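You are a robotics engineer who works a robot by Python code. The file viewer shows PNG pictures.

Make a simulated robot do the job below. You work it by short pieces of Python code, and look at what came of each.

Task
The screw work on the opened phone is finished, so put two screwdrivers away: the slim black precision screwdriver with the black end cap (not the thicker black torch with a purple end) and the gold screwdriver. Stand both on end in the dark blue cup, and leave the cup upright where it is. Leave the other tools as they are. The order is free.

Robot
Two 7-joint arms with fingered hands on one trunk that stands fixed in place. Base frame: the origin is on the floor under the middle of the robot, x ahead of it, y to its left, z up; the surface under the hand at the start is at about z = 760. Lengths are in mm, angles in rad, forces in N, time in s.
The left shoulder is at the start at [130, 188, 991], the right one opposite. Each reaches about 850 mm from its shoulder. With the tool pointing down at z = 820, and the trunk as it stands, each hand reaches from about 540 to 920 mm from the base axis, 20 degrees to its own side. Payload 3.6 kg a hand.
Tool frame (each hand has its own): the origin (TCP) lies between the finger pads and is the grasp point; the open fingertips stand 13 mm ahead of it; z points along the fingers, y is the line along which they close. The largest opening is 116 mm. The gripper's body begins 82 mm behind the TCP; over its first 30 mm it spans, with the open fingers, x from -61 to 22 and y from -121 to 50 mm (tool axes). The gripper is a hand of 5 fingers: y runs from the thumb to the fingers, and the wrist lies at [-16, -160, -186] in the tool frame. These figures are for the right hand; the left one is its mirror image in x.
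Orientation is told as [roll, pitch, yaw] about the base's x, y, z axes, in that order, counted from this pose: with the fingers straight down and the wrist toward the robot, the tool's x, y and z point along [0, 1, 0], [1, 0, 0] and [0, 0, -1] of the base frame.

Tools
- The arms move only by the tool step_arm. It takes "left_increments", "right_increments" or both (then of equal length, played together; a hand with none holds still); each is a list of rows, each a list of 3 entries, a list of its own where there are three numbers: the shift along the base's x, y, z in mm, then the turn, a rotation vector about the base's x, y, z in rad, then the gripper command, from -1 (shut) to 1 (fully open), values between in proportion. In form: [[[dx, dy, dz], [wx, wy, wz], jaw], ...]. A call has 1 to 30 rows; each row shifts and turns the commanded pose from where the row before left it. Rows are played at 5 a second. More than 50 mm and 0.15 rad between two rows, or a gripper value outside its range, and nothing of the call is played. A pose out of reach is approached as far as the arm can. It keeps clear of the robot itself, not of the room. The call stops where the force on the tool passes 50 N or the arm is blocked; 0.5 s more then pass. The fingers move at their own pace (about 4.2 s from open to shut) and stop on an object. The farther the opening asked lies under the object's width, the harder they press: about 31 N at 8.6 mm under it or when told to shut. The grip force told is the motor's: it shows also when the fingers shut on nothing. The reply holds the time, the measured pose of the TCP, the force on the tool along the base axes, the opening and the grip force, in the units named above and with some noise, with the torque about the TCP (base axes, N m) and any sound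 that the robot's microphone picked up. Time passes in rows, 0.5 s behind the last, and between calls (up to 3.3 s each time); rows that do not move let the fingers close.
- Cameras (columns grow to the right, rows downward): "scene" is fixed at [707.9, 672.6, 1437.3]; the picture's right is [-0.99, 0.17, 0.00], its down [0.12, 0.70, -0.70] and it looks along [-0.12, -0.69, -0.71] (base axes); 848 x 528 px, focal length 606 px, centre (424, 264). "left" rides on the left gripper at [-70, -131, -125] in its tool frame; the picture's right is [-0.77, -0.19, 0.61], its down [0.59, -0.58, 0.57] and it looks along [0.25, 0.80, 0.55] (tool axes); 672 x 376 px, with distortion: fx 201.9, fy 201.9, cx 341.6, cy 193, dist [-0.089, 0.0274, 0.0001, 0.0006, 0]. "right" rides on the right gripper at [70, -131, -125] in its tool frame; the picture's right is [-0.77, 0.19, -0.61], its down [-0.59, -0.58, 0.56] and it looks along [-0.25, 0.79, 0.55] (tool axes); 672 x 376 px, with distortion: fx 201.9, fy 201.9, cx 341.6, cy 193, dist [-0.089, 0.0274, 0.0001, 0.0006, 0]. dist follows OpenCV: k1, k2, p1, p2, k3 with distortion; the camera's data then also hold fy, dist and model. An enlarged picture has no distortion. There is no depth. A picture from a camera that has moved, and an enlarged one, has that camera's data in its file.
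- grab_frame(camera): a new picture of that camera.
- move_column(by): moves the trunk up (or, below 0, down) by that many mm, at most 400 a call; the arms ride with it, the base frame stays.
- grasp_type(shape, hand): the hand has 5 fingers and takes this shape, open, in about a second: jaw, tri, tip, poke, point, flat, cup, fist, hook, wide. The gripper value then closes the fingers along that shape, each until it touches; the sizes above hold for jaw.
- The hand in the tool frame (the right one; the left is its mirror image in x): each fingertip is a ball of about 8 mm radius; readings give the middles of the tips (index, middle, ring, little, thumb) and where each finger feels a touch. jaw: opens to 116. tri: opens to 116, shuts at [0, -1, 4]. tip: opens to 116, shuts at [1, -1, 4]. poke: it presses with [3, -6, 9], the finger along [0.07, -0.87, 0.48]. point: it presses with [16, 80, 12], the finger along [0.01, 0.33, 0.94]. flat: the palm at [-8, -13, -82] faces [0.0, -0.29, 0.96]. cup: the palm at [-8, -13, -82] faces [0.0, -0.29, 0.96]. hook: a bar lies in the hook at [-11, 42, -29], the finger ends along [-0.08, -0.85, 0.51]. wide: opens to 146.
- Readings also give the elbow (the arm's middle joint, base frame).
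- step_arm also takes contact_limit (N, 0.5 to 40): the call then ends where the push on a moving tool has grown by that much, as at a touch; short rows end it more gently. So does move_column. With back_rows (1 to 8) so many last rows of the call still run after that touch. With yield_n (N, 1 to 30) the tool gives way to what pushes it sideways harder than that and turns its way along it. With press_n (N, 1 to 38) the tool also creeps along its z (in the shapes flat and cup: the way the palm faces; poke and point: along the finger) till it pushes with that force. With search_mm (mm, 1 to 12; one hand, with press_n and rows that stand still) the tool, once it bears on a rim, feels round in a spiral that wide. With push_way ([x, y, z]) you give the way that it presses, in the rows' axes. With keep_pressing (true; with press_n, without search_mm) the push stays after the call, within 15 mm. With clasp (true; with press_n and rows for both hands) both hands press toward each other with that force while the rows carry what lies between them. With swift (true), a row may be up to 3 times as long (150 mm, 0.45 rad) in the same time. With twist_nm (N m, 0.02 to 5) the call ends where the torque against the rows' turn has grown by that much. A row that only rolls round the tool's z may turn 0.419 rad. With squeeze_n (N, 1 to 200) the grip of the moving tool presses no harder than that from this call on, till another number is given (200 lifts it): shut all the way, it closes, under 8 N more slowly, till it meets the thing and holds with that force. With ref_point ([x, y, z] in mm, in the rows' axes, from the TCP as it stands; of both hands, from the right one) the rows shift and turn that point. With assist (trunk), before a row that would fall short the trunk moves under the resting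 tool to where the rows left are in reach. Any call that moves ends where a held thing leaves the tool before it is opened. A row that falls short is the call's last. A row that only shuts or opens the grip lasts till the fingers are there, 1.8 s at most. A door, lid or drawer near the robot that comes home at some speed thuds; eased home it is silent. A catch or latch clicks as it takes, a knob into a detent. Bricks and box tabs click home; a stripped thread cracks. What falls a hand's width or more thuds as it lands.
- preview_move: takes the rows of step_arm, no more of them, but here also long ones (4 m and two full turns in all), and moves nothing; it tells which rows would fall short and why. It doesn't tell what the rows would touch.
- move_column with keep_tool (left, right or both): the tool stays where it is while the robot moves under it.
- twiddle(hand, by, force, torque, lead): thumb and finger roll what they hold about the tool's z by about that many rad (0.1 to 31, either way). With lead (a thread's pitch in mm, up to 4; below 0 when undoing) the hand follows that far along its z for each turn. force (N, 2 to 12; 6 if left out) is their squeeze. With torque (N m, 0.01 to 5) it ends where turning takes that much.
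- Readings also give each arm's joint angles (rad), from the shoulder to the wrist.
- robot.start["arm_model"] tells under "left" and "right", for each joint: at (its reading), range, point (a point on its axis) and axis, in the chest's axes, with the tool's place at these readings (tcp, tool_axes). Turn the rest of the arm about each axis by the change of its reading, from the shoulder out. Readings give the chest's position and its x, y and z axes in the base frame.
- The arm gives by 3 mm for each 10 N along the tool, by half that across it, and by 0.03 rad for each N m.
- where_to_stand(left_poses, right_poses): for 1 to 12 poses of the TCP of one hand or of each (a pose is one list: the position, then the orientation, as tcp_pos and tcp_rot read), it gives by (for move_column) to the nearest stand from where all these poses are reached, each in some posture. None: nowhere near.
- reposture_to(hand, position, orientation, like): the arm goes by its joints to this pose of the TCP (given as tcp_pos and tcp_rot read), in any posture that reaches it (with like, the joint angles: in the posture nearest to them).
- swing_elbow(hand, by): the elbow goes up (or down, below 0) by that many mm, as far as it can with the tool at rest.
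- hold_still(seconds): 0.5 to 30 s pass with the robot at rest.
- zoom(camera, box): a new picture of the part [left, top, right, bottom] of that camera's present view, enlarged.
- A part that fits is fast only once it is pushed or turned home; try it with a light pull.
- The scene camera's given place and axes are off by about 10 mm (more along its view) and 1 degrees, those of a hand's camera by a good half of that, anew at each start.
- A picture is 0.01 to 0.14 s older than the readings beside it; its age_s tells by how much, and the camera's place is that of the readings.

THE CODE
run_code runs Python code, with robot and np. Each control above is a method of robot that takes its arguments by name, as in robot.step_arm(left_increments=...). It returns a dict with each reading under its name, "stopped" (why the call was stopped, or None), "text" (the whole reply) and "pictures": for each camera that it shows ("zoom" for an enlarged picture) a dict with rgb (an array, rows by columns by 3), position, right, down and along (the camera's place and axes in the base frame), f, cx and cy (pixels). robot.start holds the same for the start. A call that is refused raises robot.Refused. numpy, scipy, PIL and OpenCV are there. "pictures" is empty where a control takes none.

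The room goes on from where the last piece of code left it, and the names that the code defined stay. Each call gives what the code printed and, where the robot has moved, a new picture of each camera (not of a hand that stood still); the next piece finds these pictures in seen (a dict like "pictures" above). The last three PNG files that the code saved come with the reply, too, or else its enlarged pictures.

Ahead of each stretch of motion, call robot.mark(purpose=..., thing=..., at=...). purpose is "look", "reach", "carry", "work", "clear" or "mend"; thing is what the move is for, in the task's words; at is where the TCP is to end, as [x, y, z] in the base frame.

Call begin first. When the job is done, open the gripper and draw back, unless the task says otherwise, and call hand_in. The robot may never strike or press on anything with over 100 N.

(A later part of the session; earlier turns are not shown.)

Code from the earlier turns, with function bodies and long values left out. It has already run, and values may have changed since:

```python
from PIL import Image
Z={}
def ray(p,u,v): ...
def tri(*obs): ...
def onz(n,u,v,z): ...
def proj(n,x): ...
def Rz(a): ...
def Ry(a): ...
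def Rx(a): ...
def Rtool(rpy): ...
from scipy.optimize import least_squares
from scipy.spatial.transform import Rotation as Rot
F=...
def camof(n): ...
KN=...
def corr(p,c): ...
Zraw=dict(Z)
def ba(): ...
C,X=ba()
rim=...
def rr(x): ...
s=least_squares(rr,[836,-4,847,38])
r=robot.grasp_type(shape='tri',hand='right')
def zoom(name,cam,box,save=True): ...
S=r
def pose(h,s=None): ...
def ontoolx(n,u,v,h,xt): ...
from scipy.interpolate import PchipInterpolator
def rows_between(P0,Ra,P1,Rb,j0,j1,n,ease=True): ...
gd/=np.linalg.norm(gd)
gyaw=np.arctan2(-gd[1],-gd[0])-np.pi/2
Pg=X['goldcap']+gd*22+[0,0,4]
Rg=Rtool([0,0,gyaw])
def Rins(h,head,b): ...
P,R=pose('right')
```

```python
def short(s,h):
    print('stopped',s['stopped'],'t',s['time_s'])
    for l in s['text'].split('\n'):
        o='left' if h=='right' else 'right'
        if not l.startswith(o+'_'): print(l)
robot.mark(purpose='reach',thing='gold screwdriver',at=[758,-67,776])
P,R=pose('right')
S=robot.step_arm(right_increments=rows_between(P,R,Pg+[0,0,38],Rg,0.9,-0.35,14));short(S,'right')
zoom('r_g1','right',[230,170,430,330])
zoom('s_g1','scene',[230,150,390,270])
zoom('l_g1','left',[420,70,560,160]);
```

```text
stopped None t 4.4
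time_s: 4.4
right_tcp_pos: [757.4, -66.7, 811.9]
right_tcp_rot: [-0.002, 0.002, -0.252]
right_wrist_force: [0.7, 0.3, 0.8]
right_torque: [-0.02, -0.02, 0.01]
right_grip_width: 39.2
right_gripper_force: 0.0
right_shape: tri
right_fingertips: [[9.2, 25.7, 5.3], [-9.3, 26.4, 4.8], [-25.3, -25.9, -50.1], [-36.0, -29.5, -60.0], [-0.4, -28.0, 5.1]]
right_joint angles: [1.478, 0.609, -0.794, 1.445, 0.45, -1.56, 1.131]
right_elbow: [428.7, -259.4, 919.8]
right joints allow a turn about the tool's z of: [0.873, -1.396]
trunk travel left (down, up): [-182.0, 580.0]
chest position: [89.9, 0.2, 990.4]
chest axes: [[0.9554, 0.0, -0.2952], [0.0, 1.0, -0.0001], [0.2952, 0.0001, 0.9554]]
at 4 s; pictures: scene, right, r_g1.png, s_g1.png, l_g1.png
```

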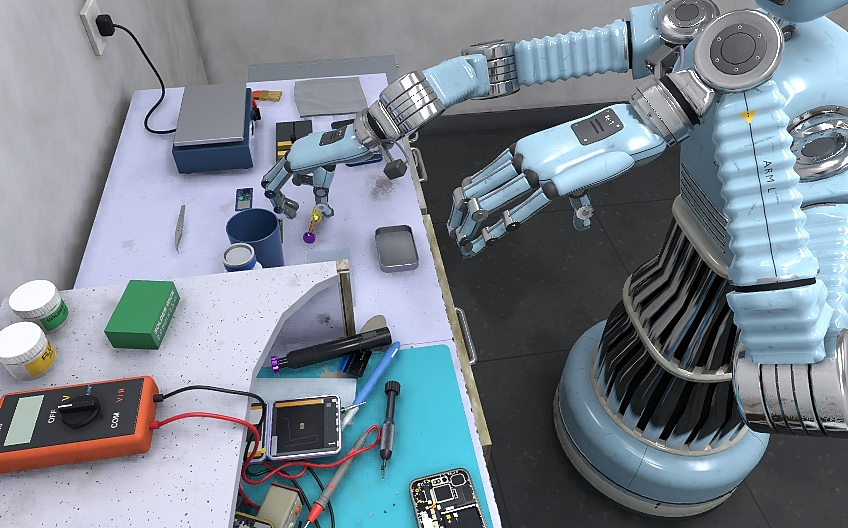

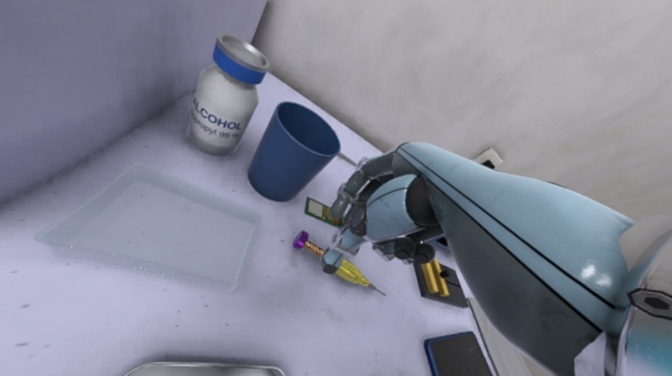

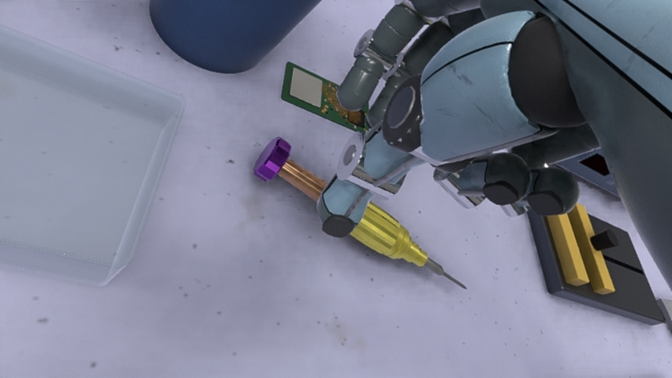

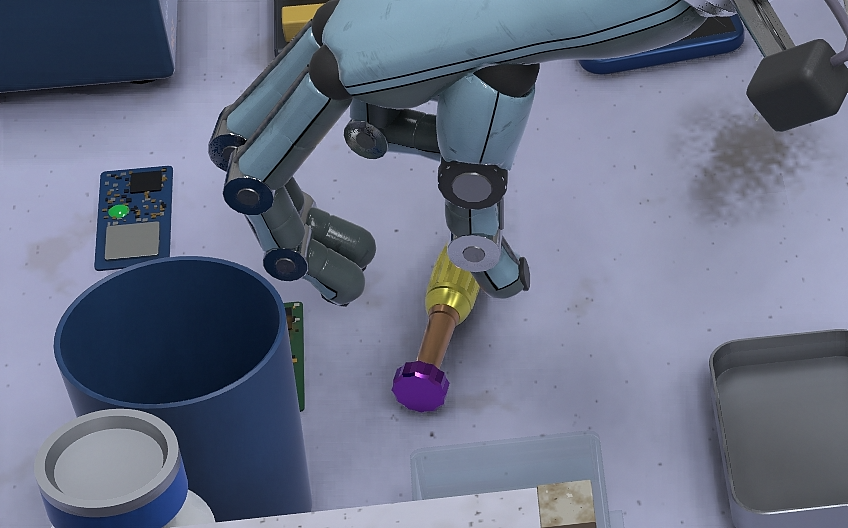

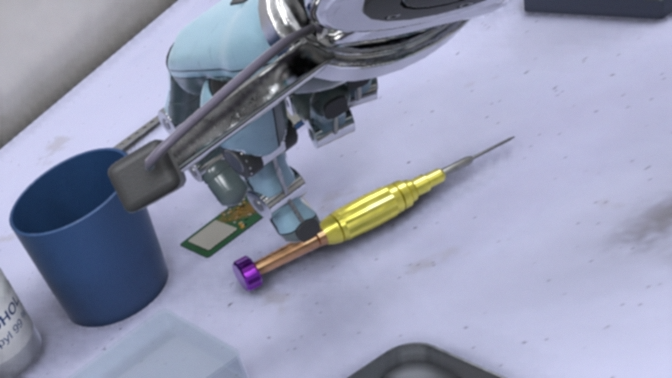

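```python
def tipsw(h,s=None):
    s=s or S;P,R=pose(h,s);return [P+R@np.array(t) for t in s[h+'_fingertips']]
T=tipsw('right')
for n in('s_g1','r_g1','l_g1'): print(n,[proj(n,T[i]).round() for i in(0,1,4)])
KN+=[('s_g1',344,284,T[0]),('s_g1',355,247,T[1]),('s_g1',504,277,T[4]),('r_g1',353,94,T[0]),('r_g1',337,214,T[4]),('l_g1',298,222,T[4]),('l_g1',229,190,T[0])]*3
F['goldtip'].append(('r_g1',466,288));F['goldcap'].append(('r_g1',272,159));F['gpB'].append(('r_g1',281,98))
C,X=ba()
import cv2
def draw(n,pts,rad=8,name=None,sc=1):
    im=cv2.resize(Z[n]['rgb'],None,fx=sc,fy=sc,interpolation=cv2.INTER_CUBIC)
    for p in pts:
        u=proj(n,p)*sc;w=(np.array(p)-Z[n]['position'])@Z[n]['along']
        cv2.circle(im,tuple(int(round(a)) for a in u),max(1,int(round(sc*rad*Z[n]['f']/w))),(255,0,0),1)
    Image.fromarray(im).save(name or n+'_d.png')
for n in('s_g1','r_g1'): draw(n,T+[X['goldcap']],sc=1.5)
```

```text
s_g1 [array([348., 287.]), array([358., 252.]), array([503., 278.])]
r_g1 [array([353., 100.]), array([384., 120.]), array([343., 208.])]
l_g1 [array([235., 196.]), array([270., 175.]), array([302., 228.])]
[[-1.4626  4.7451  4.0755 -0.0052  0.0089 -0.0143]
 [ 3.2032 -0.4337  4.8274 -0.0022 -0.0051 -0.0048]
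 [ 1.6735  6.4644 -4.7796  0.0041 -0.001   0.0013]] 760.5135446682252 1.2129861836395424 19.605121758058463 1.8469682072181821
goldtip [ 731.6 -168.8  768. ] [0.9 1.2 1.2]
goldcap [763.  -47.1 769.8] [1.6 1.5 2.1]
goldneck [753.2 -84.4 769.2] [1.8 1.6 2.3]
greenled [ 877.1 -174.8  760.6] [1.2 1.4 1.5]
pcbA [ 857.5 -200.1  760.6] [1.1 1.4 1.3]
pcbB [ 884.7 -200.4  760.5] [1.1 1.4 1.3]
pcbC [ 884.3 -140.8  760.3] [1.1 1.4 1.3]
gpA [ 806.1 -110.1  760.7] [0.9 1.2 1.2]
gpB [806.1 -50.6 760.5] [0.9 1.  1.2]
twz [ 970.5 -167.1  761.1] [1.9 1.7 1.9]
cuptop [836.3  -4.6 843.9] [1.9 1.7 2. ]
blkcap [668.1 250.1 772. ] [1.5 1.6 2.2]
blkneck [677.9 302.7 772.4] [1.7 1.9 2.4]
blknose [689.2 342.5 769.1] [1.5 1.6 2.1]
nfc [781.2 293.2 784.4] [1.5 1.4 1.9]
white [659.1 196.3 771.8] [1.1 1.3 1.7]
grntip [704.6 268.  776.7] [1.4 1.4 1.9]
shelfA [708.5 126.1 887.4] [2.4 2.2 2.2]
drawer [ 558.4 -111.   738. ] [1.3 2.1 2.4]
at 4 s; pictures: s_g1_d.png, r_g1_d.png
```

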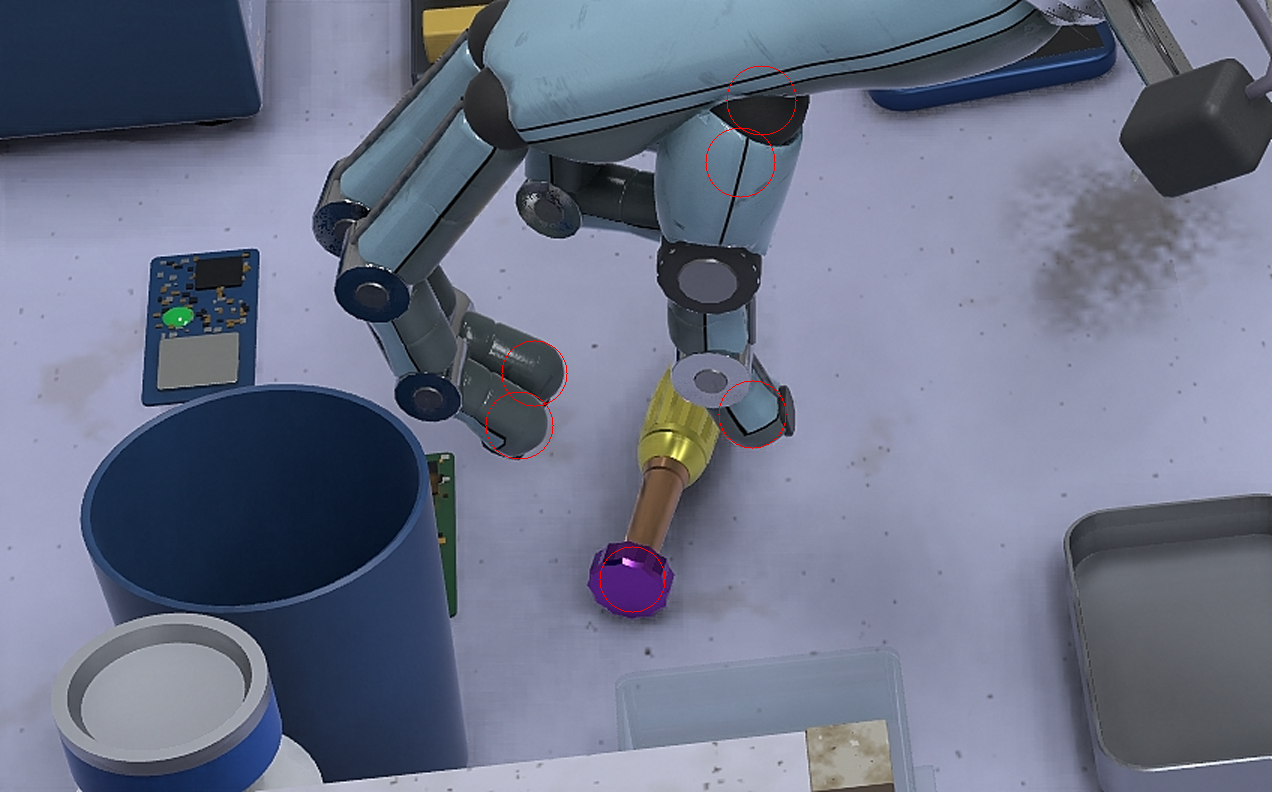

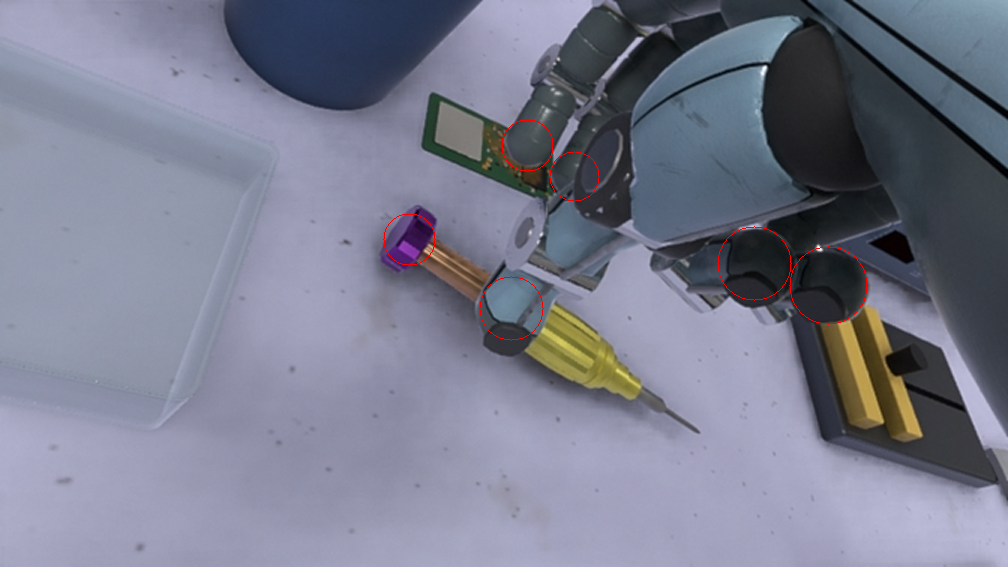

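```python
gd=X['goldtip']-X['goldcap'];gd/=np.linalg.norm(gd)
Pg=X['goldcap']+gd*22+Rg[:,1]*1.0;Pg[2]=774.2;print(Pg)
robot.mark(purpose='reach',thing='gold screwdriver',at=list(map(float,Pg)))
P,R=pose('right')
S=robot.step_arm(right_increments=rows_between(P,R,Pg,Rg,-0.35,-0.6,8),contact_limit=4);short(S,'right')
zoom('r_g2','right',[280,190,400,290])
zoom('s_g2','scene',[260,180,370,260]);
```

```text
[758.45654427 -68.64537173 774.2       ]
stopped None t 6.8
time_s: 6.8
right_tcp_pos: [759.5, -69.0, 776.0]
right_tcp_rot: [-0.002, 0.002, -0.252]
right_wrist_force: [0.2, -0.7, -0.3]
right_torque: [0.02, 0.01, -0.03]
right_grip_width: 23.1
right_gripper_force: 0.0
right_shape: tri
right_fingertips: [[8.4, 19.4, 5.0], [-9.1, 19.5, 3.9], [-25.3, -25.9, -50.1], [-36.8, -29.0, -60.1], [0.2, -19.5, 3.8]]
right_joint angles: [1.429, 0.604, -0.834, 1.431, 0.419, -1.497, 1.168]
right_elbow: [419.8, -263.5, 904.8]
right joints allow a turn about the tool's z of: [0.698, -1.396]
trunk travel left (down, up): [-182.0, 580.0]
chest position: [89.7, 0.5, 990.2]
chest axes: [[0.9552, 0.0, -0.296], [0.0, 1.0, -0.0002], [0.296, 0.0002, 0.9552]]
at 7 s; pictures: scene, right, r_g2.png, s_g2.png
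```

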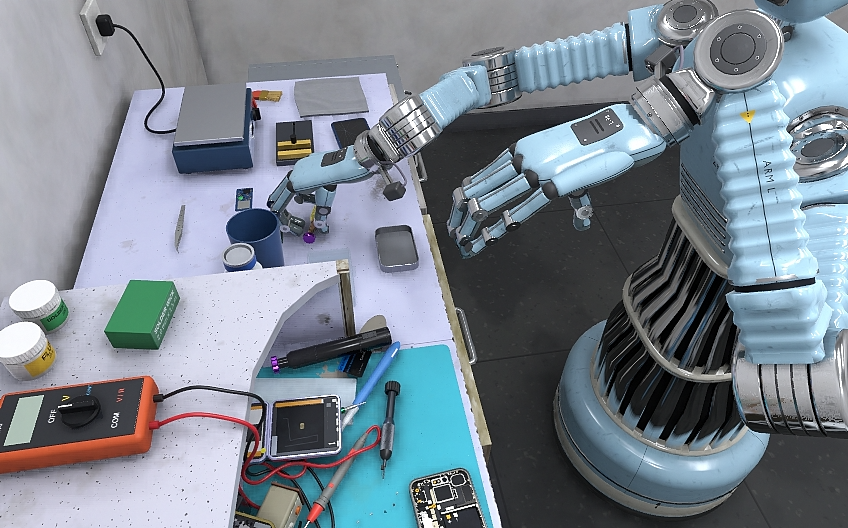

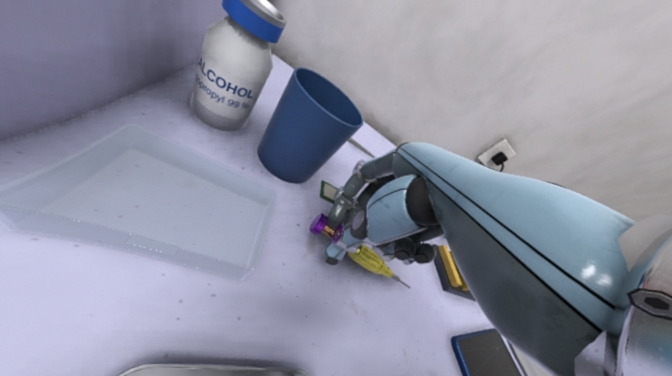

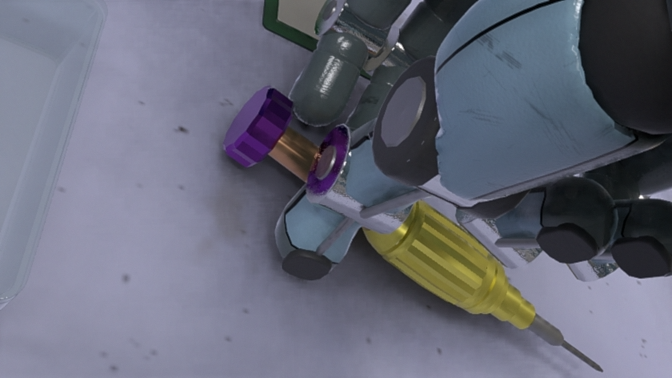

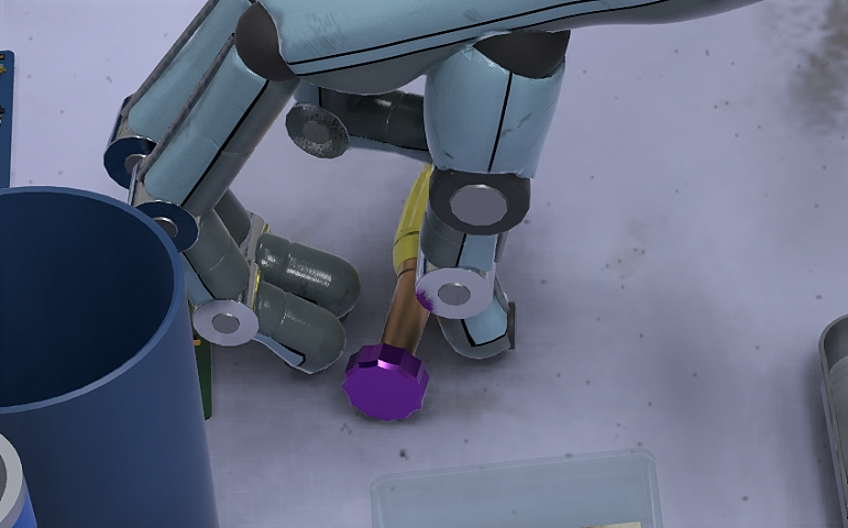

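```python
CMD={'right':[np.array([759.05,-69.4,776.3]),Rg.copy()],'left':list(pose('left'))}
def step(h,rows,**kw):
    global S
    S=robot.step_arm(**{h+'_increments':rows},**kw)
    if S['stopped']: CMD[h]=list(pose(h))
    else:
        for d,w,j in rows:
            CMD[h][0]=CMD[h][0]+d;CMD[h][1]=Rot.from_rotvec(w).as_matrix()@CMD[h][1]
    short(S,h);print('cmd',CMD[h][0].round(1))
O=[0.,0.,0.]
step('right',[[[-1.0,0.4,-1.6],O,-0.6],[[-0.6,0.1,-1.0],O,-0.7],[O,O,-1],[O,O,-1],[O,O,-1]],squeeze_n=14)
zoom('r_g3','right',[280,190,400,290])
zoom('s_g3','scene',[260,180,370,260]);
```

```text
stopped None t 8.3
time_s: 8.3
right_tcp_pos: [757.1, -67.7, 773.9]
right_tcp_rot: [-0.001, 0.001, -0.252]
right_wrist_force: [0.1, 0.0, 1.1]
right_mean force: [-0.11, 0.17, 0.51]
right_torque: [0.03, -0.02, -0.02]
right_grip_width: 9.4
right_gripper_force: 14.0
right_shape: tri
right_fingertips: [[9.3, 11.3, 4.0], [-8.4, 12.1, 3.4], [-25.0, -27.4, -61.7], [-37.9, -27.6, -70.4], [0.0, -9.8, 1.6]]
right_touch: [[10.1, 4.2, 4.9], [-8.7, 5.4, 2.9], -, -, [1.1, -4.3, 3.1]]
right_joint angles: [1.424, 0.606, -0.834, 1.44, 0.414, -1.499, 1.173]
right_elbow: [420.3, -266.4, 902.1]
right joints allow a turn about the tool's z of: [0.873, -1.396]
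trunk travel left (down, up): [-182.0, 580.0]
chest position: [89.6, 0.4, 990.3]
chest axes: [[0.9552, -0.0001, -0.2959], [0.0001, 1.0, -0.0001], [0.2959, 0.0001, 0.9552]]
cmd [757.4 -68.9 773.7]
at 8 s; pictures: scene, right, r_g3.png, s_g3.png
```

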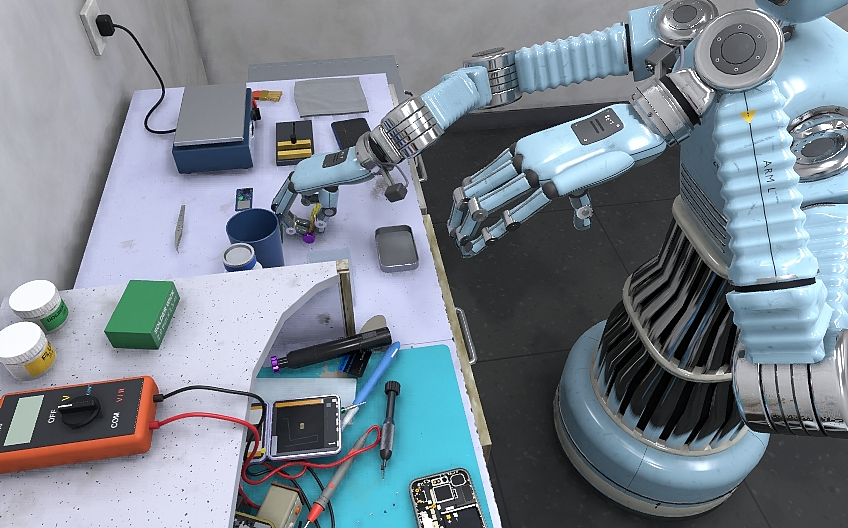

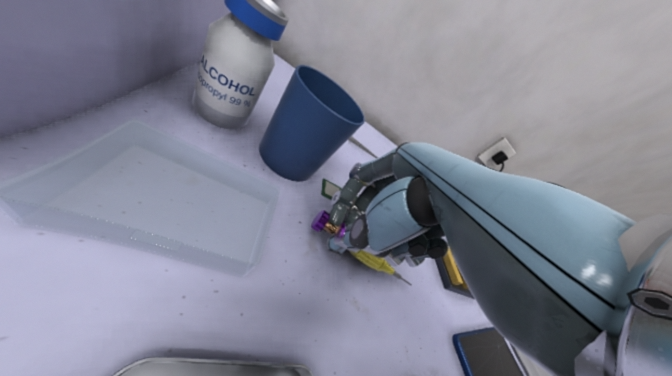

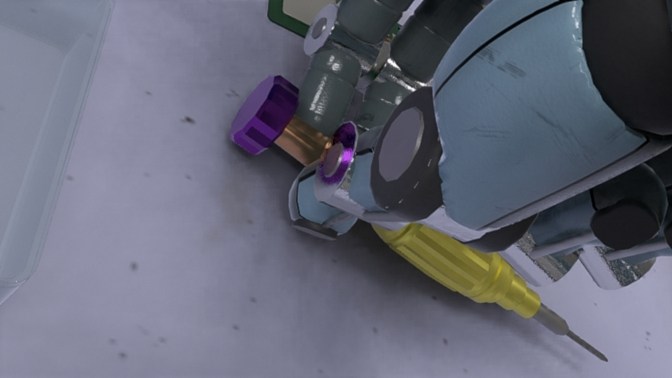

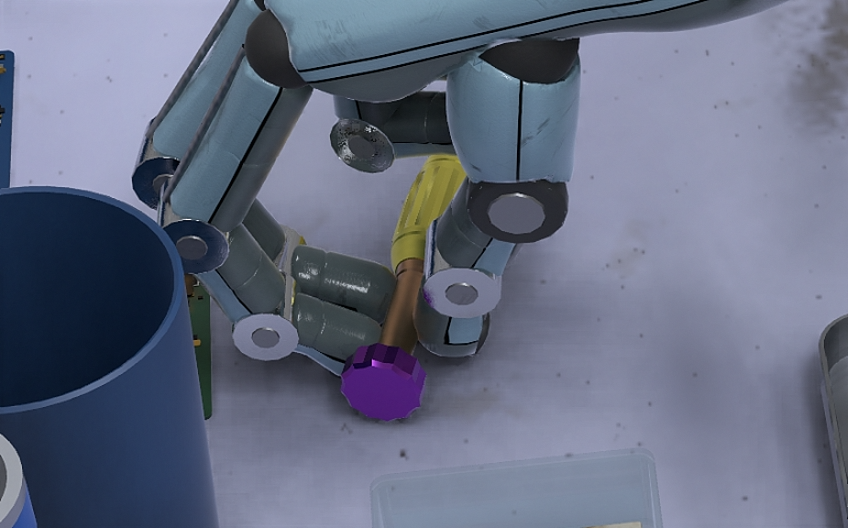

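```python
CUP=np.array([836.4,-4.3]);RIM=844.5
def path(h,keys,n):
    # keys: list of (t,P,R,jaw); starts at commanded pose
    P0,Ra=CMD[h]
    ts=[k[0] for k in keys]
    Ps=np.array([P0 if k[1] is None else k[1] for k in keys],float)
    Ws=np.array([np.zeros(3) if k[2] is None else Rot.from_matrix(k[2]@Ra.T).as_rotvec() for k in keys])
    t=np.linspace(0,1,n+1)
    Pp=PchipInterpolator(ts,Ps)(t);Wp=PchipInterpolator(ts,Ws)(t);J=np.interp(t,ts,[k[3] for k in keys])
    Rs=[Rot.from_rotvec(w).as_matrix()@Ra for w in Wp]
    rows=[[list(map(float,Pp[i+1]-Pp[i])),list(map(float,Rot.from_matrix(Rs[i+1]@Rs[i].T).as_rotvec())),float(J[i+1])] for i in range(n)]
    print('max step',max(np.linalg.norm(r[0]) for r in rows).round(1),max(np.linalg.norm(r[1]) for r in rows).round(3))
    return rows,Pp,Rs
def part(Ra,Rb,f): return Rot.from_rotvec(f*Rot.from_matrix(Rb@Ra.T).as_rotvec()).as_matrix()@Ra
HS=[((9,12,4),8),((-9,12,4),8),((0,-11,3),8),((10,32,-7),10),((-10,32,-7),10),((10,46,-38),11),((-10,55,-40),11),((-28,25,-35),11),((-27,7,-32),9),((-27,-10,-28),11),((-41,-11,-40),10),((-45,14,-42),10),((-45,-5,-85),14),((12,15,-89),13),((-40,-40,-105),22),((-35,-80,-130),26),((0,-40,-45),14),((-16,-160,-186),45),((70,-131,-125),25)]
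def dcyl(p,c,r,top):
    a=np.hypot(*(p[:2]-c))-r;b=p[2]-top
    return np.hypot(max(a,0),max(b,0))+min(max(a,b),0)
def dbox(p,lo,hi):
    q=np.maximum(np.array(lo)-p,p-np.array(hi));return np.linalg.norm(np.maximum(q,0))+min(q.max(),0)
OBS={'cup':lambda p:dcyl(p,CUP,37,RIM),'bottle':lambda p:dcyl(p,np.array([847,76]),28,868),'shelf':lambda p:min(dbox(p,[707,126,700],[1100,165,888]),dbox(p,[750,126,700],[1100,210,888]),dbox(p,[790,126,860],[1100,800,888])),'table':lambda p:dbox(p,[565,-700,600],[1100,900,760]),'box':lambda p:dbox(p,[700,0,700],[772,98,785]),'hot':lambda p:dbox(p,[850,-420,700],[990,-250,840])}
def clear(h,Pp,Rs,extra=[]):
    m=np.array([1 if h=='right' else -1,1,1])
    out={}
    for k,f in OBS.items():
        out[k]=min((round(float(f(P+R@(np.array(c)*m))-r),1),i,c) for i,(P,R) in enumerate(zip(Pp,Rs)) for c,r in HS+extra)
    print(out)
head=np.radians(38);Ri=Rins('right',head,np.radians(12));hv=np.array([np.cos(head),np.sin(head),0])
Pa=np.array([*CUP,962])+hv*12
P0,Ra=CMD['right']
rows,Pp,Rs=path('right',[(0,None,None,-1),(0.08,P0+[0,0,10],None,-1),(0.2,P0+[0,0,48],part(Ra,Ri,0.06),-1),(0.55,[775,-56,925],part(Ra,Ri,0.55),-1),(0.82,[822,-18,962],part(Ra,Ri,0.9),-1),(1,Pa,Ri,-1)],20)
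clear('right',Pp[1:],Rs[1:],[((-104,3,5),1),((-50,2,5),9)])
print(np.array([P+R@[-104,3,5] for P,R in zip(Pp,Rs)]).round())
print(robot.preview_move(right_increments=rows)['text'])
```

```text
max step 17.4 0.122
{'cup': (13.7, 19, (-104, 3, 5)), 'bottle': (57.5, 19, (-104, 3, 5)), 'shelf': (87.4, 0, (70, -131, -125)), 'table': (4.8, 0, (-50, 2, 5)), 'box': (55.2, 0, (9, 12, 4)), 'hot': (139.4, 0, (-104, 3, 5))}
[[ 734. -170.  769.]
 [ 734. -170.  774.]
 [ 734. -170.  783.]
 [ 733. -170.  796.]
 [ 731. -169.  809.]
 [ 730. -167.  819.]
 [ 729. -164.  827.]
 [ 729. -158.  834.]
 [ 731. -151.  840.]
 [ 734. -142.  844.]
 [ 738. -132.  848.]
 [ 742. -122.  851.]
 [ 750. -110.  854.]
 [ 761.  -95.  857.]
 [ 774.  -78.  860.]
 [ 788.  -62.  862.]
 [ 800.  -48.  863.]
 [ 810.  -37.  862.]
 [ 819.  -26.  860.]
 [ 827.  -17.  860.]
 [ 835.  -10.  859.]]
every row is in reach
right fingertips at the last pose, as now bent (base frame): [[857.0, -2.0, 969.0], [854.0, -5.0, 952.0], [776.0, -15.0, 949.0], [768.0, -23.0, 939.0], [841.0, 12.0, 961.0]]
at 8 s; pictures: scene
```

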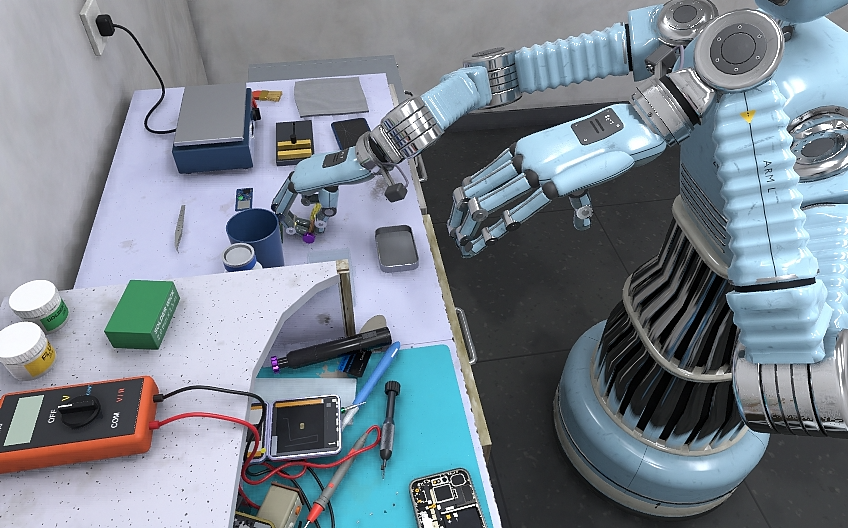

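```python
robot.mark(purpose='carry',thing='gold screwdriver',at=list(map(float,Pa)))
step('right',rows)
zoom('r_g4','right',[260,160,480,320])
zoom('s_g4','scene',[150,110,390,280])
zoom('l_g4','left',[370,30,520,160]);
```

```text
stopped None t 13.5
time_s: 13.5
right_tcp_pos: [846.2, 3.3, 961.0]
right_tcp_rot: [1.361, -0.006, -0.913]
right_wrist_force: [0.4, -0.2, -0.7]
right_torque: [0.0, 0.0, -0.02]
right_grip_width: 9.5
right_gripper_force: 14.0
right_shape: tri
right_fingertips: [[9.3, 11.3, 4.0], [-9.1, 10.7, 2.9], [-25.7, -25.5, -65.6], [-37.6, -26.8, -71.3], [0.6, -11.3, 3.1]]
right_touch: [[9.0, 4.6, 4.3], [-9.7, 4.7, 3.2], -, -, [-0.1, -4.0, 2.7]]
right_joint angles: [1.403, 0.295, -0.543, 1.306, -0.358, -1.223, 2.423]
right_elbow: [418.1, -176.5, 872.2]
right joints allow a turn about the tool's z of: [1.396, -1.047]
trunk travel left (down, up): [-182.0, 580.0]
chest position: [89.5, 0.5, 990.7]
chest axes: [[0.9554, -0.0001, -0.2955], [0.0, 1.0, -0.0002], [0.2955, 0.0002, 0.9554]]
cmd [845.9   3.1 962. ]
at 13 s; pictures: scene, right, r_g4.png, s_g4.png, l_g4.png
```

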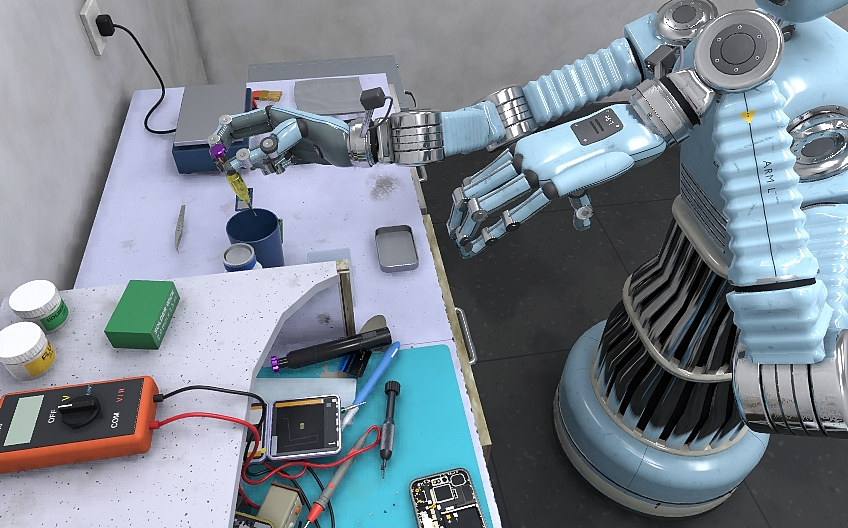

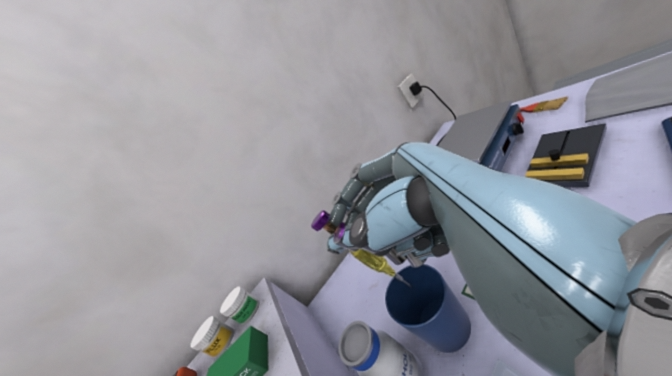

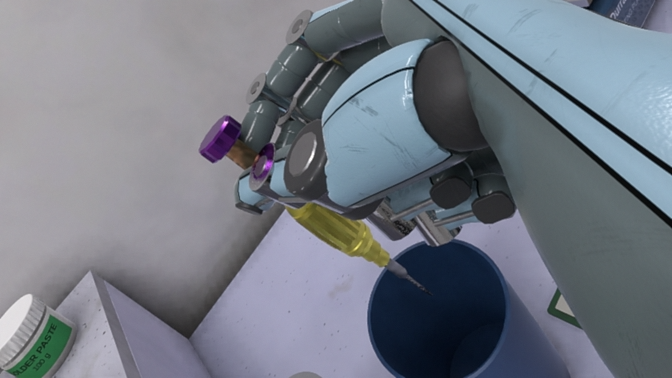

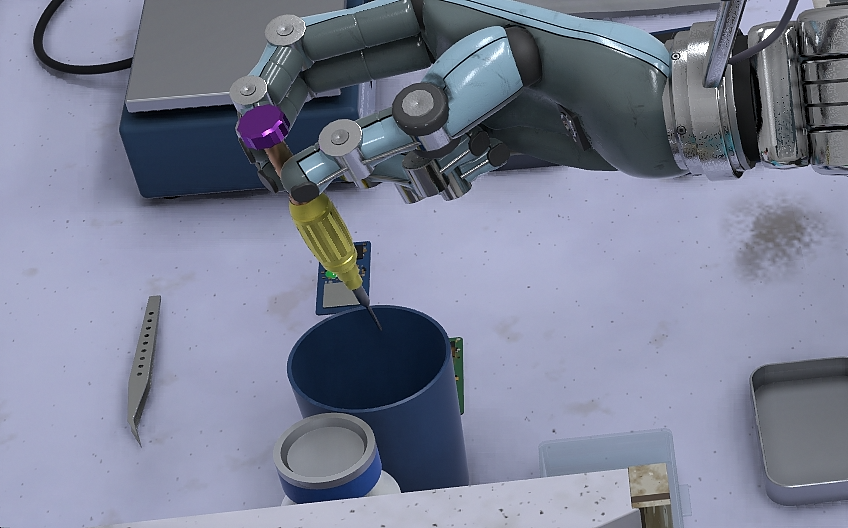

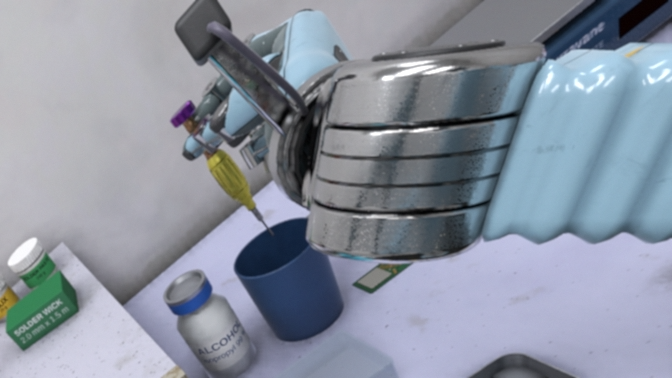

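```python
P,R=pose('right')
tp,e=tri(('r_g4',432,294),('s_g4',381,331),('l_g4',273,235));print(tp,e,R.T@(tp-P))
cp,e=tri(('r_g4',220,138),('s_g4',263,128),('l_g4',183,114));print(cp,e,R.T@(cp-P))
k,e=tri(('r_g4',440,240),('s_g4',459,194));print('little dip low disc',k,e,R.T@(k-P))
rim['r_g4']=[(368,315),(380,277),(460,240),(490,258),(506,300),(500,345),(378,358)]
s=least_squares(rr,[836,-4,847,38]);print('rim',s.x.round(1),np.round(s.fun,1))
TIP=R.T@(tp-P)
for off in(0,-3,-5):
  for zz in(880,876):
    Pb=np.array([*CUP,zz])+hv*off
    clear('right',[Pb],[Ri]);print(off,zz,(Pb+Ri@TIP-[*CUP,0]).round(1))
```

```text
[828.4  -4.9 859.2] [0.7, 0.3, 0.5] [-103.51789427   -5.00418334    2.51469969]
[853.1   8.2 981.4] [0.4, 0.6, 0.2] [21.71138716  0.46330408  4.02256347]
little dip low disc [782.3  -5.7 930.1] [1.1, 1.1] [-41.71144497 -32.12958036 -48.4444571 ]
rim [836.5  -4.  844.6  36.8] [ 0.2  0.5  1.1  1.6  0.7  0.8 -0.5  0.2  1.1  2.1  0.6  0.  -1.7 -0.6
  1.4  0.3 -0.4  0.1 -0.3 -1.4 -0.4 -1.1 -0.9  0.2 -0.6  0.5 -0.   0.6
 -0.8 -1.7 -0.5 -0.3 -1.2  0.1  0.4]
{'cup': (2.5, 0, (-41, -11, -40)), 'bottle': (36.9, 0, (0, -11, 3)), 'shelf': (107.3, 0, (70, -131, -125)), 'table': (74.7, 0, (-45, 14, -42)), 'box': (60.9, 0, (-41, -11, -40)), 'hot': (170.5, 0, (-10, 55, -40))}
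0 880 [-18.1  -7.8 778.2]
{'cup': (-0.1, 0, (-27, -10, -28)), 'bottle': (36.1, 0, (0, -11, 3)), 'shelf': (104.7, 0, (70, -131, -125)), 'table': (70.7, 0, (-45, 14, -42)), 'box': (57.3, 0, (-41, -11, -40)), 'hot': (169.7, 0, (-10, 55, -40))}
0 876 [-18.1  -7.8 774.2]
{'cup': (3.9, 0, (-27, -10, -28)), 'bottle': (39.2, 0, (0, -11, 3)), 'shelf': (109.3, 0, (70, -131, -125)), 'table': (74.7, 0, (-45, 14, -42)), 'box': (60.9, 0, (-41, -11, -40)), 'hot': (168.9, 0, (-10, 55, -40))}
-3 880 [-20.5  -9.6 778.2]
{'cup': (-0.1, 0, (-27, -10, -28)), 'bottle': (38.4, 0, (0, -11, 3)), 'shelf': (106.7, 0, (70, -131, -125)), 'table': (70.7, 0, (-45, 14, -42)), 'box': (57.4, 0, (-41, -11, -40)), 'hot': (168.1, 0, (-10, 55, -40))}
-3 876 [-20.5  -9.6 774.2]
{'cup': (4.1, 0, (-27, -10, -28)), 'bottle': (40.7, 0, (0, -11, 3)), 'shelf': (110.6, 0, (70, -131, -125)), 'table': (74.7, 0, (-45, 14, -42)), 'box': (61.0, 0, (-41, -11, -40)), 'hot': (167.9, 0, (-10, 55, -40))}
-5 880 [-22.  -10.9 778.2]
{'cup': (0.2, 0, (-27, -10, -28)), 'bottle': (39.9, 0, (0, -11, 3)), 'shelf': (108.1, 0, (70, -131, -125)), 'table': (70.7, 0, (-45, 14, -42)), 'box': (57.5, 0, (-41, -11, -40)), 'hot': (167.0, 0, (-10, 55, -40))}
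-5 876 [-22.  -10.9 774.2]
at 13 s; pictures: none, as the robot has not moved
```

```python
Pb=np.array([*CUP,879.5])+hv*-3
robot.mark(purpose='carry',thing='gold screwdriver',at=list(map(float,Pb)))
step('right',rows_between(*CMD['right'],Pb,Ri,-1,-1,9))
zoom('r_g5','right',[260,160,480,320])
zoom('s_g5','scene',[190,160,350,280]);
```

```text
stopped None t 15.7
time_s: 15.7
right_tcp_pos: [834.5, -7.7, 879.0]
right_tcp_rot: [1.366, 0.001, -0.912]
right_wrist_force: [0.5, 0.0, -0.7]
right_torque: [-0.03, 0.01, 0.03]
right_grip_width: 8.8
right_gripper_force: 13.4
right_shape: tri
right_fingertips: [[9.1, 9.6, 4.2], [-9.1, 10.7, 2.9], [-25.7, -25.5, -65.6], [-37.6, -26.8, -71.3], [-0.1, -9.4, 3.1]]
right_touch: [[8.0, 5.1, 3.6], [-9.2, 4.9, 2.4], -, -, [1.3, -4.8, 3.0]]
right_joint angles: [1.239, 0.295, -0.592, 1.342, -0.471, -1.155, 2.541]
right_elbow: [394.6, -195.8, 823.5]
right joints allow a turn about the tool's z of: [1.745, -0.873]
trunk travel left (down, up): [-182.0, 580.0]
chest position: [89.9, 0.4, 989.9]
chest axes: [[0.955, -0.0001, -0.2965], [0.0, 1.0, -0.0001], [0.2965, 0.0001, 0.955]]
cmd [834.   -6.1 879.5]
at 16 s; pictures: scene, right, r_g5.png, s_g5.png
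```

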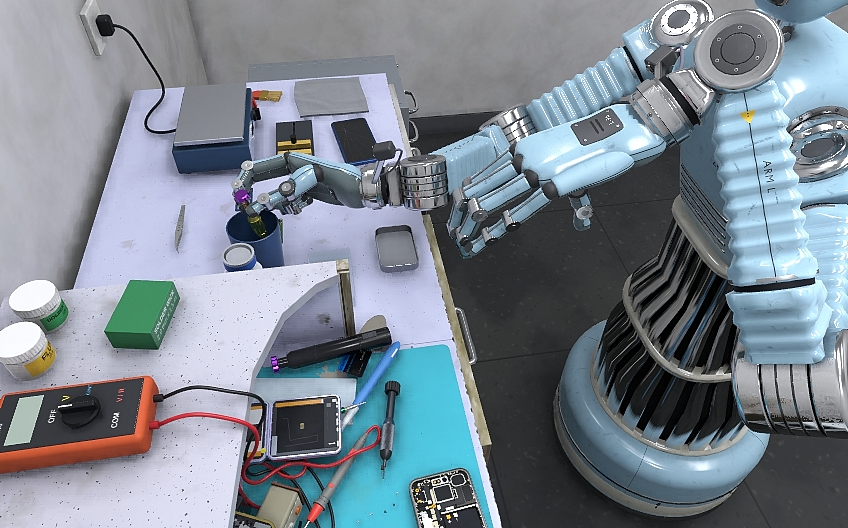

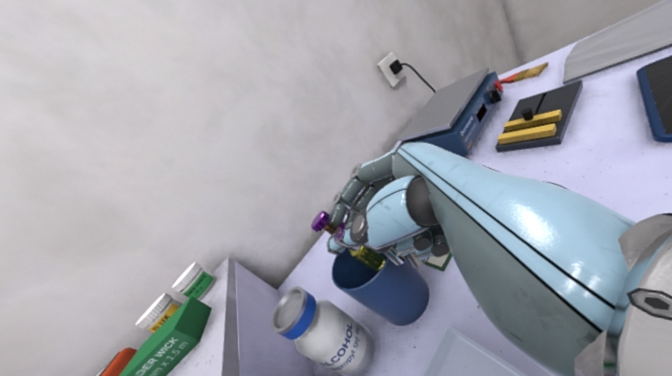

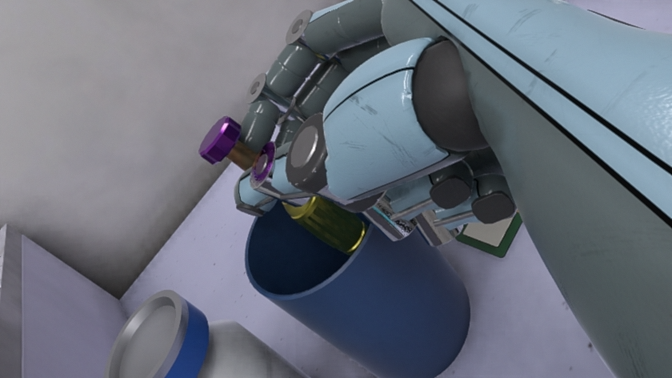

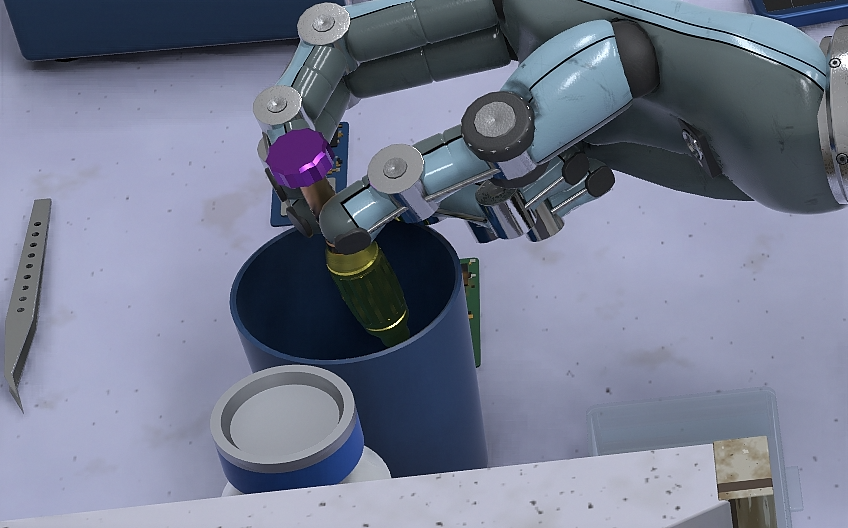

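```python
robot.mark(purpose='clear',thing='gold screwdriver',at=list(map(float,Pb)))
step('right',[[O,O,-0.8],[O,O,-0.7],[O,O,-0.58],[O,O,-0.48]])
zoom('r_g6','right',[260,160,480,320])
zoom('s_g6','scene',[190,160,350,280]);
```

```text
stopped None t 18.2
time_s: 18.2
right_tcp_pos: [834.5, -7.9, 879.4]
right_tcp_rot: [1.366, 0.001, -0.912]
right_wrist_force: [-0.4, -1.0, 0.2]
right_mean force: [0.22, -0.09, -0.17]
right_torque: [0.02, 0.03, 0.0]
right_grip_width: 29.8
right_gripper_force: 0.1
right_shape: tri
right_fingertips: [[9.5, 22.1, 4.6], [-8.8, 22.8, 5.2], [-24.5, -26.7, -51.1], [-36.7, -29.0, -60.0], [0.5, -24.3, 3.4]]
right_joint angles: [1.241, 0.297, -0.592, 1.342, -0.471, -1.157, 2.541]
right_elbow: [396.0, -193.5, 824.8]
right joints allow a turn about the tool's z of: [1.745, -0.873]
trunk travel left (down, up): [-182.0, 580.0]
chest position: [89.8, 0.5, 989.9]
chest axes: [[0.9551, -0.0001, -0.2964], [0.0, 1.0, -0.0002], [0.2964, 0.0002, 0.9551]]
cmd [834.   -6.1 879.5]
at 18 s; pictures: scene, right, r_g6.png, s_g6.png
```

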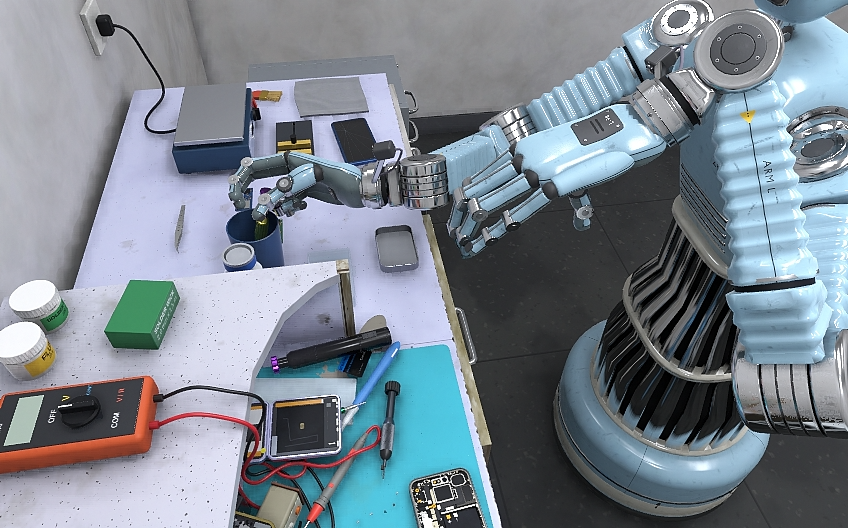

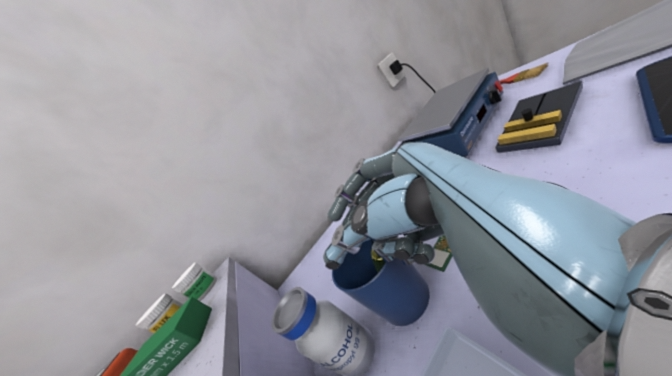

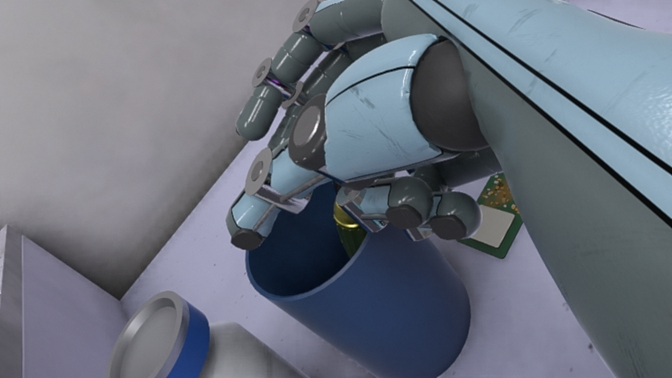

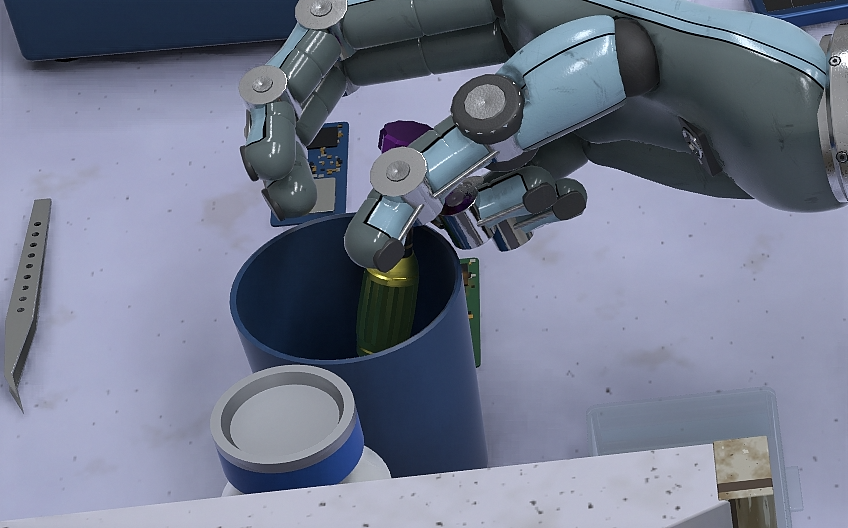

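```python
P,R=pose('right')
for zz in(870,875,880,885):
    c=onz('s_g6',407,140,zz);print(c,(R.T@(c-P)).round(1))
for zz in(835,840,845):
    c=onz('s_g6',396,255,zz);print(c,(R.T@(c-P)).round(1))
zoom('s_g7','scene',[215,160,325,248])
zoom('l_g7','left',[395,70,465,135])
zoom('r_g7','right',[330,190,450,290]);
```

```text
[813.7 -45.2 870. ] [-17.2  16.8 -36.6]
[812.7 -38.8 875. ] [-11.6  11.1 -34.5]
[811.8 -32.4 880. ] [ -6.1   5.5 -32.4]
[810.9 -26.  885. ] [ -0.6  -0.1 -30.3]
[822.9 -28.8 835. ] [-47.9   9.5 -12.5]
[821.9 -22.9 840. ] [-42.5   4.2 -10.7]
[821. -17. 845.] [-37.   -1.   -8.9]
at 18 s; pictures: s_g7.png, l_g7.png, r_g7.png
```

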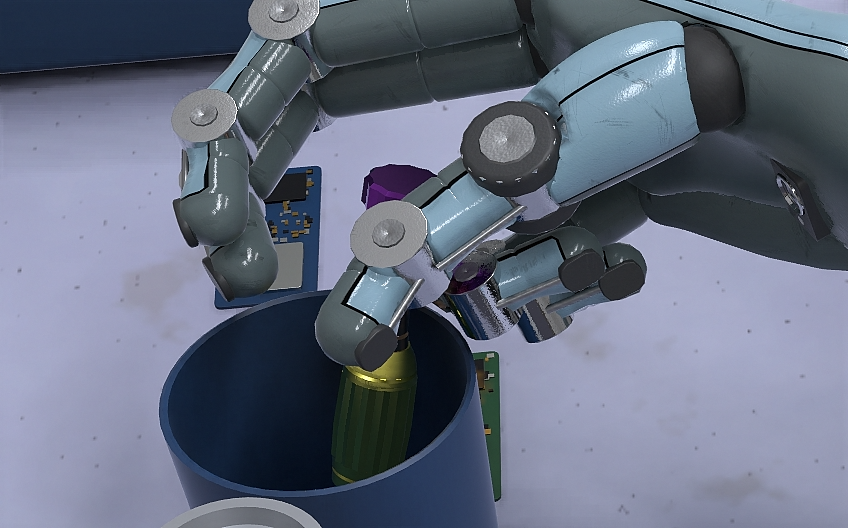

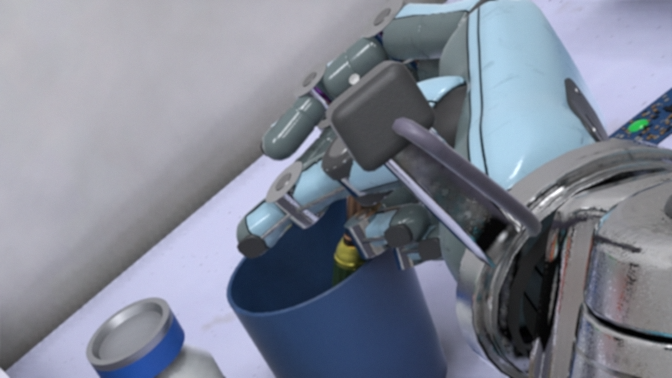

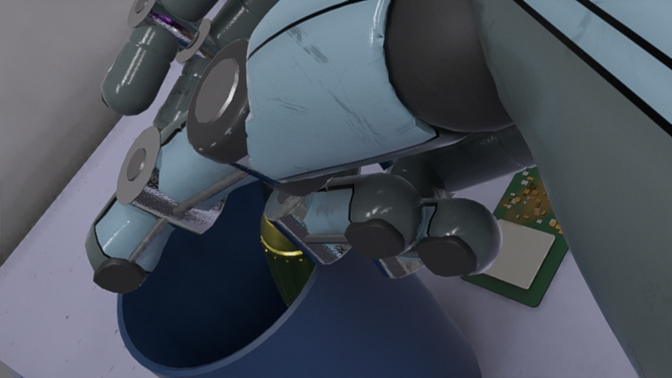

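```python
nk,e=tri(('s_g7',386,345),('l_g7',350,237));print(nk,e,R.T@(nk-P))
P0,Ra=CMD['right'];yv=Ri[:,1]
Pr=np.array([680,-210,950.])
rows,Pp,Rs=path('right',[(0,None,None,-0.48),(0.25,P0-hv*20+yv*6+[0,0,1],None,-0.05),(0.5,P0-hv*68+yv*14+[0,0,8],None,0.42),(0.68,P0-hv*120+yv*30+[0,0,36],None,0.75),(1,Pr,None,1)],18)
capw=np.array([812.7,-39,875]);capw2=np.array([808,-47,872])
OBS['gold']=lambda p:min(np.linalg.norm(p-capw),np.linalg.norm(p-capw2))-11
print([[round(float(OBS['gold'](P+R@np.array([x,sg*(8+58*(r[2]+1)),4]))-8)) for x,sg in((9,1),(-9,1),(0,-1))] for P,R,r in zip(Pp[1:],Rs[1:],rows)])
print(robot.preview_move(right_increments=rows)['text'])
```

```text
[820.8 -16.6 846.7] [0.4, 0.4] [-35.30429524  -1.47461885  -9.17072718]
max step 26.5 0.0
[[34, 30, 49], [36, 32, 50], [38, 35, 52], [41, 38, 53], [46, 43, 55], [50, 47, 58], [56, 53, 63], [63, 61, 68], [74, 72, 75], [88, 86, 83], [106, 103, 92], [126, 123, 104], [145, 142, 116], [164, 161, 130], [185, 182, 146], [207, 205, 164], [231, 229, 184], [256, 254, 206]]
every row is in reach
right fingertips at the last pose, as now bent (base frame): [[699.0, -222.0, 958.0], [696.0, -226.0, 939.0], [620.0, -223.0, 935.0], [609.0, -227.0, 925.0], [668.0, -188.0, 948.0]]
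at 18 s; pictures: scene
```

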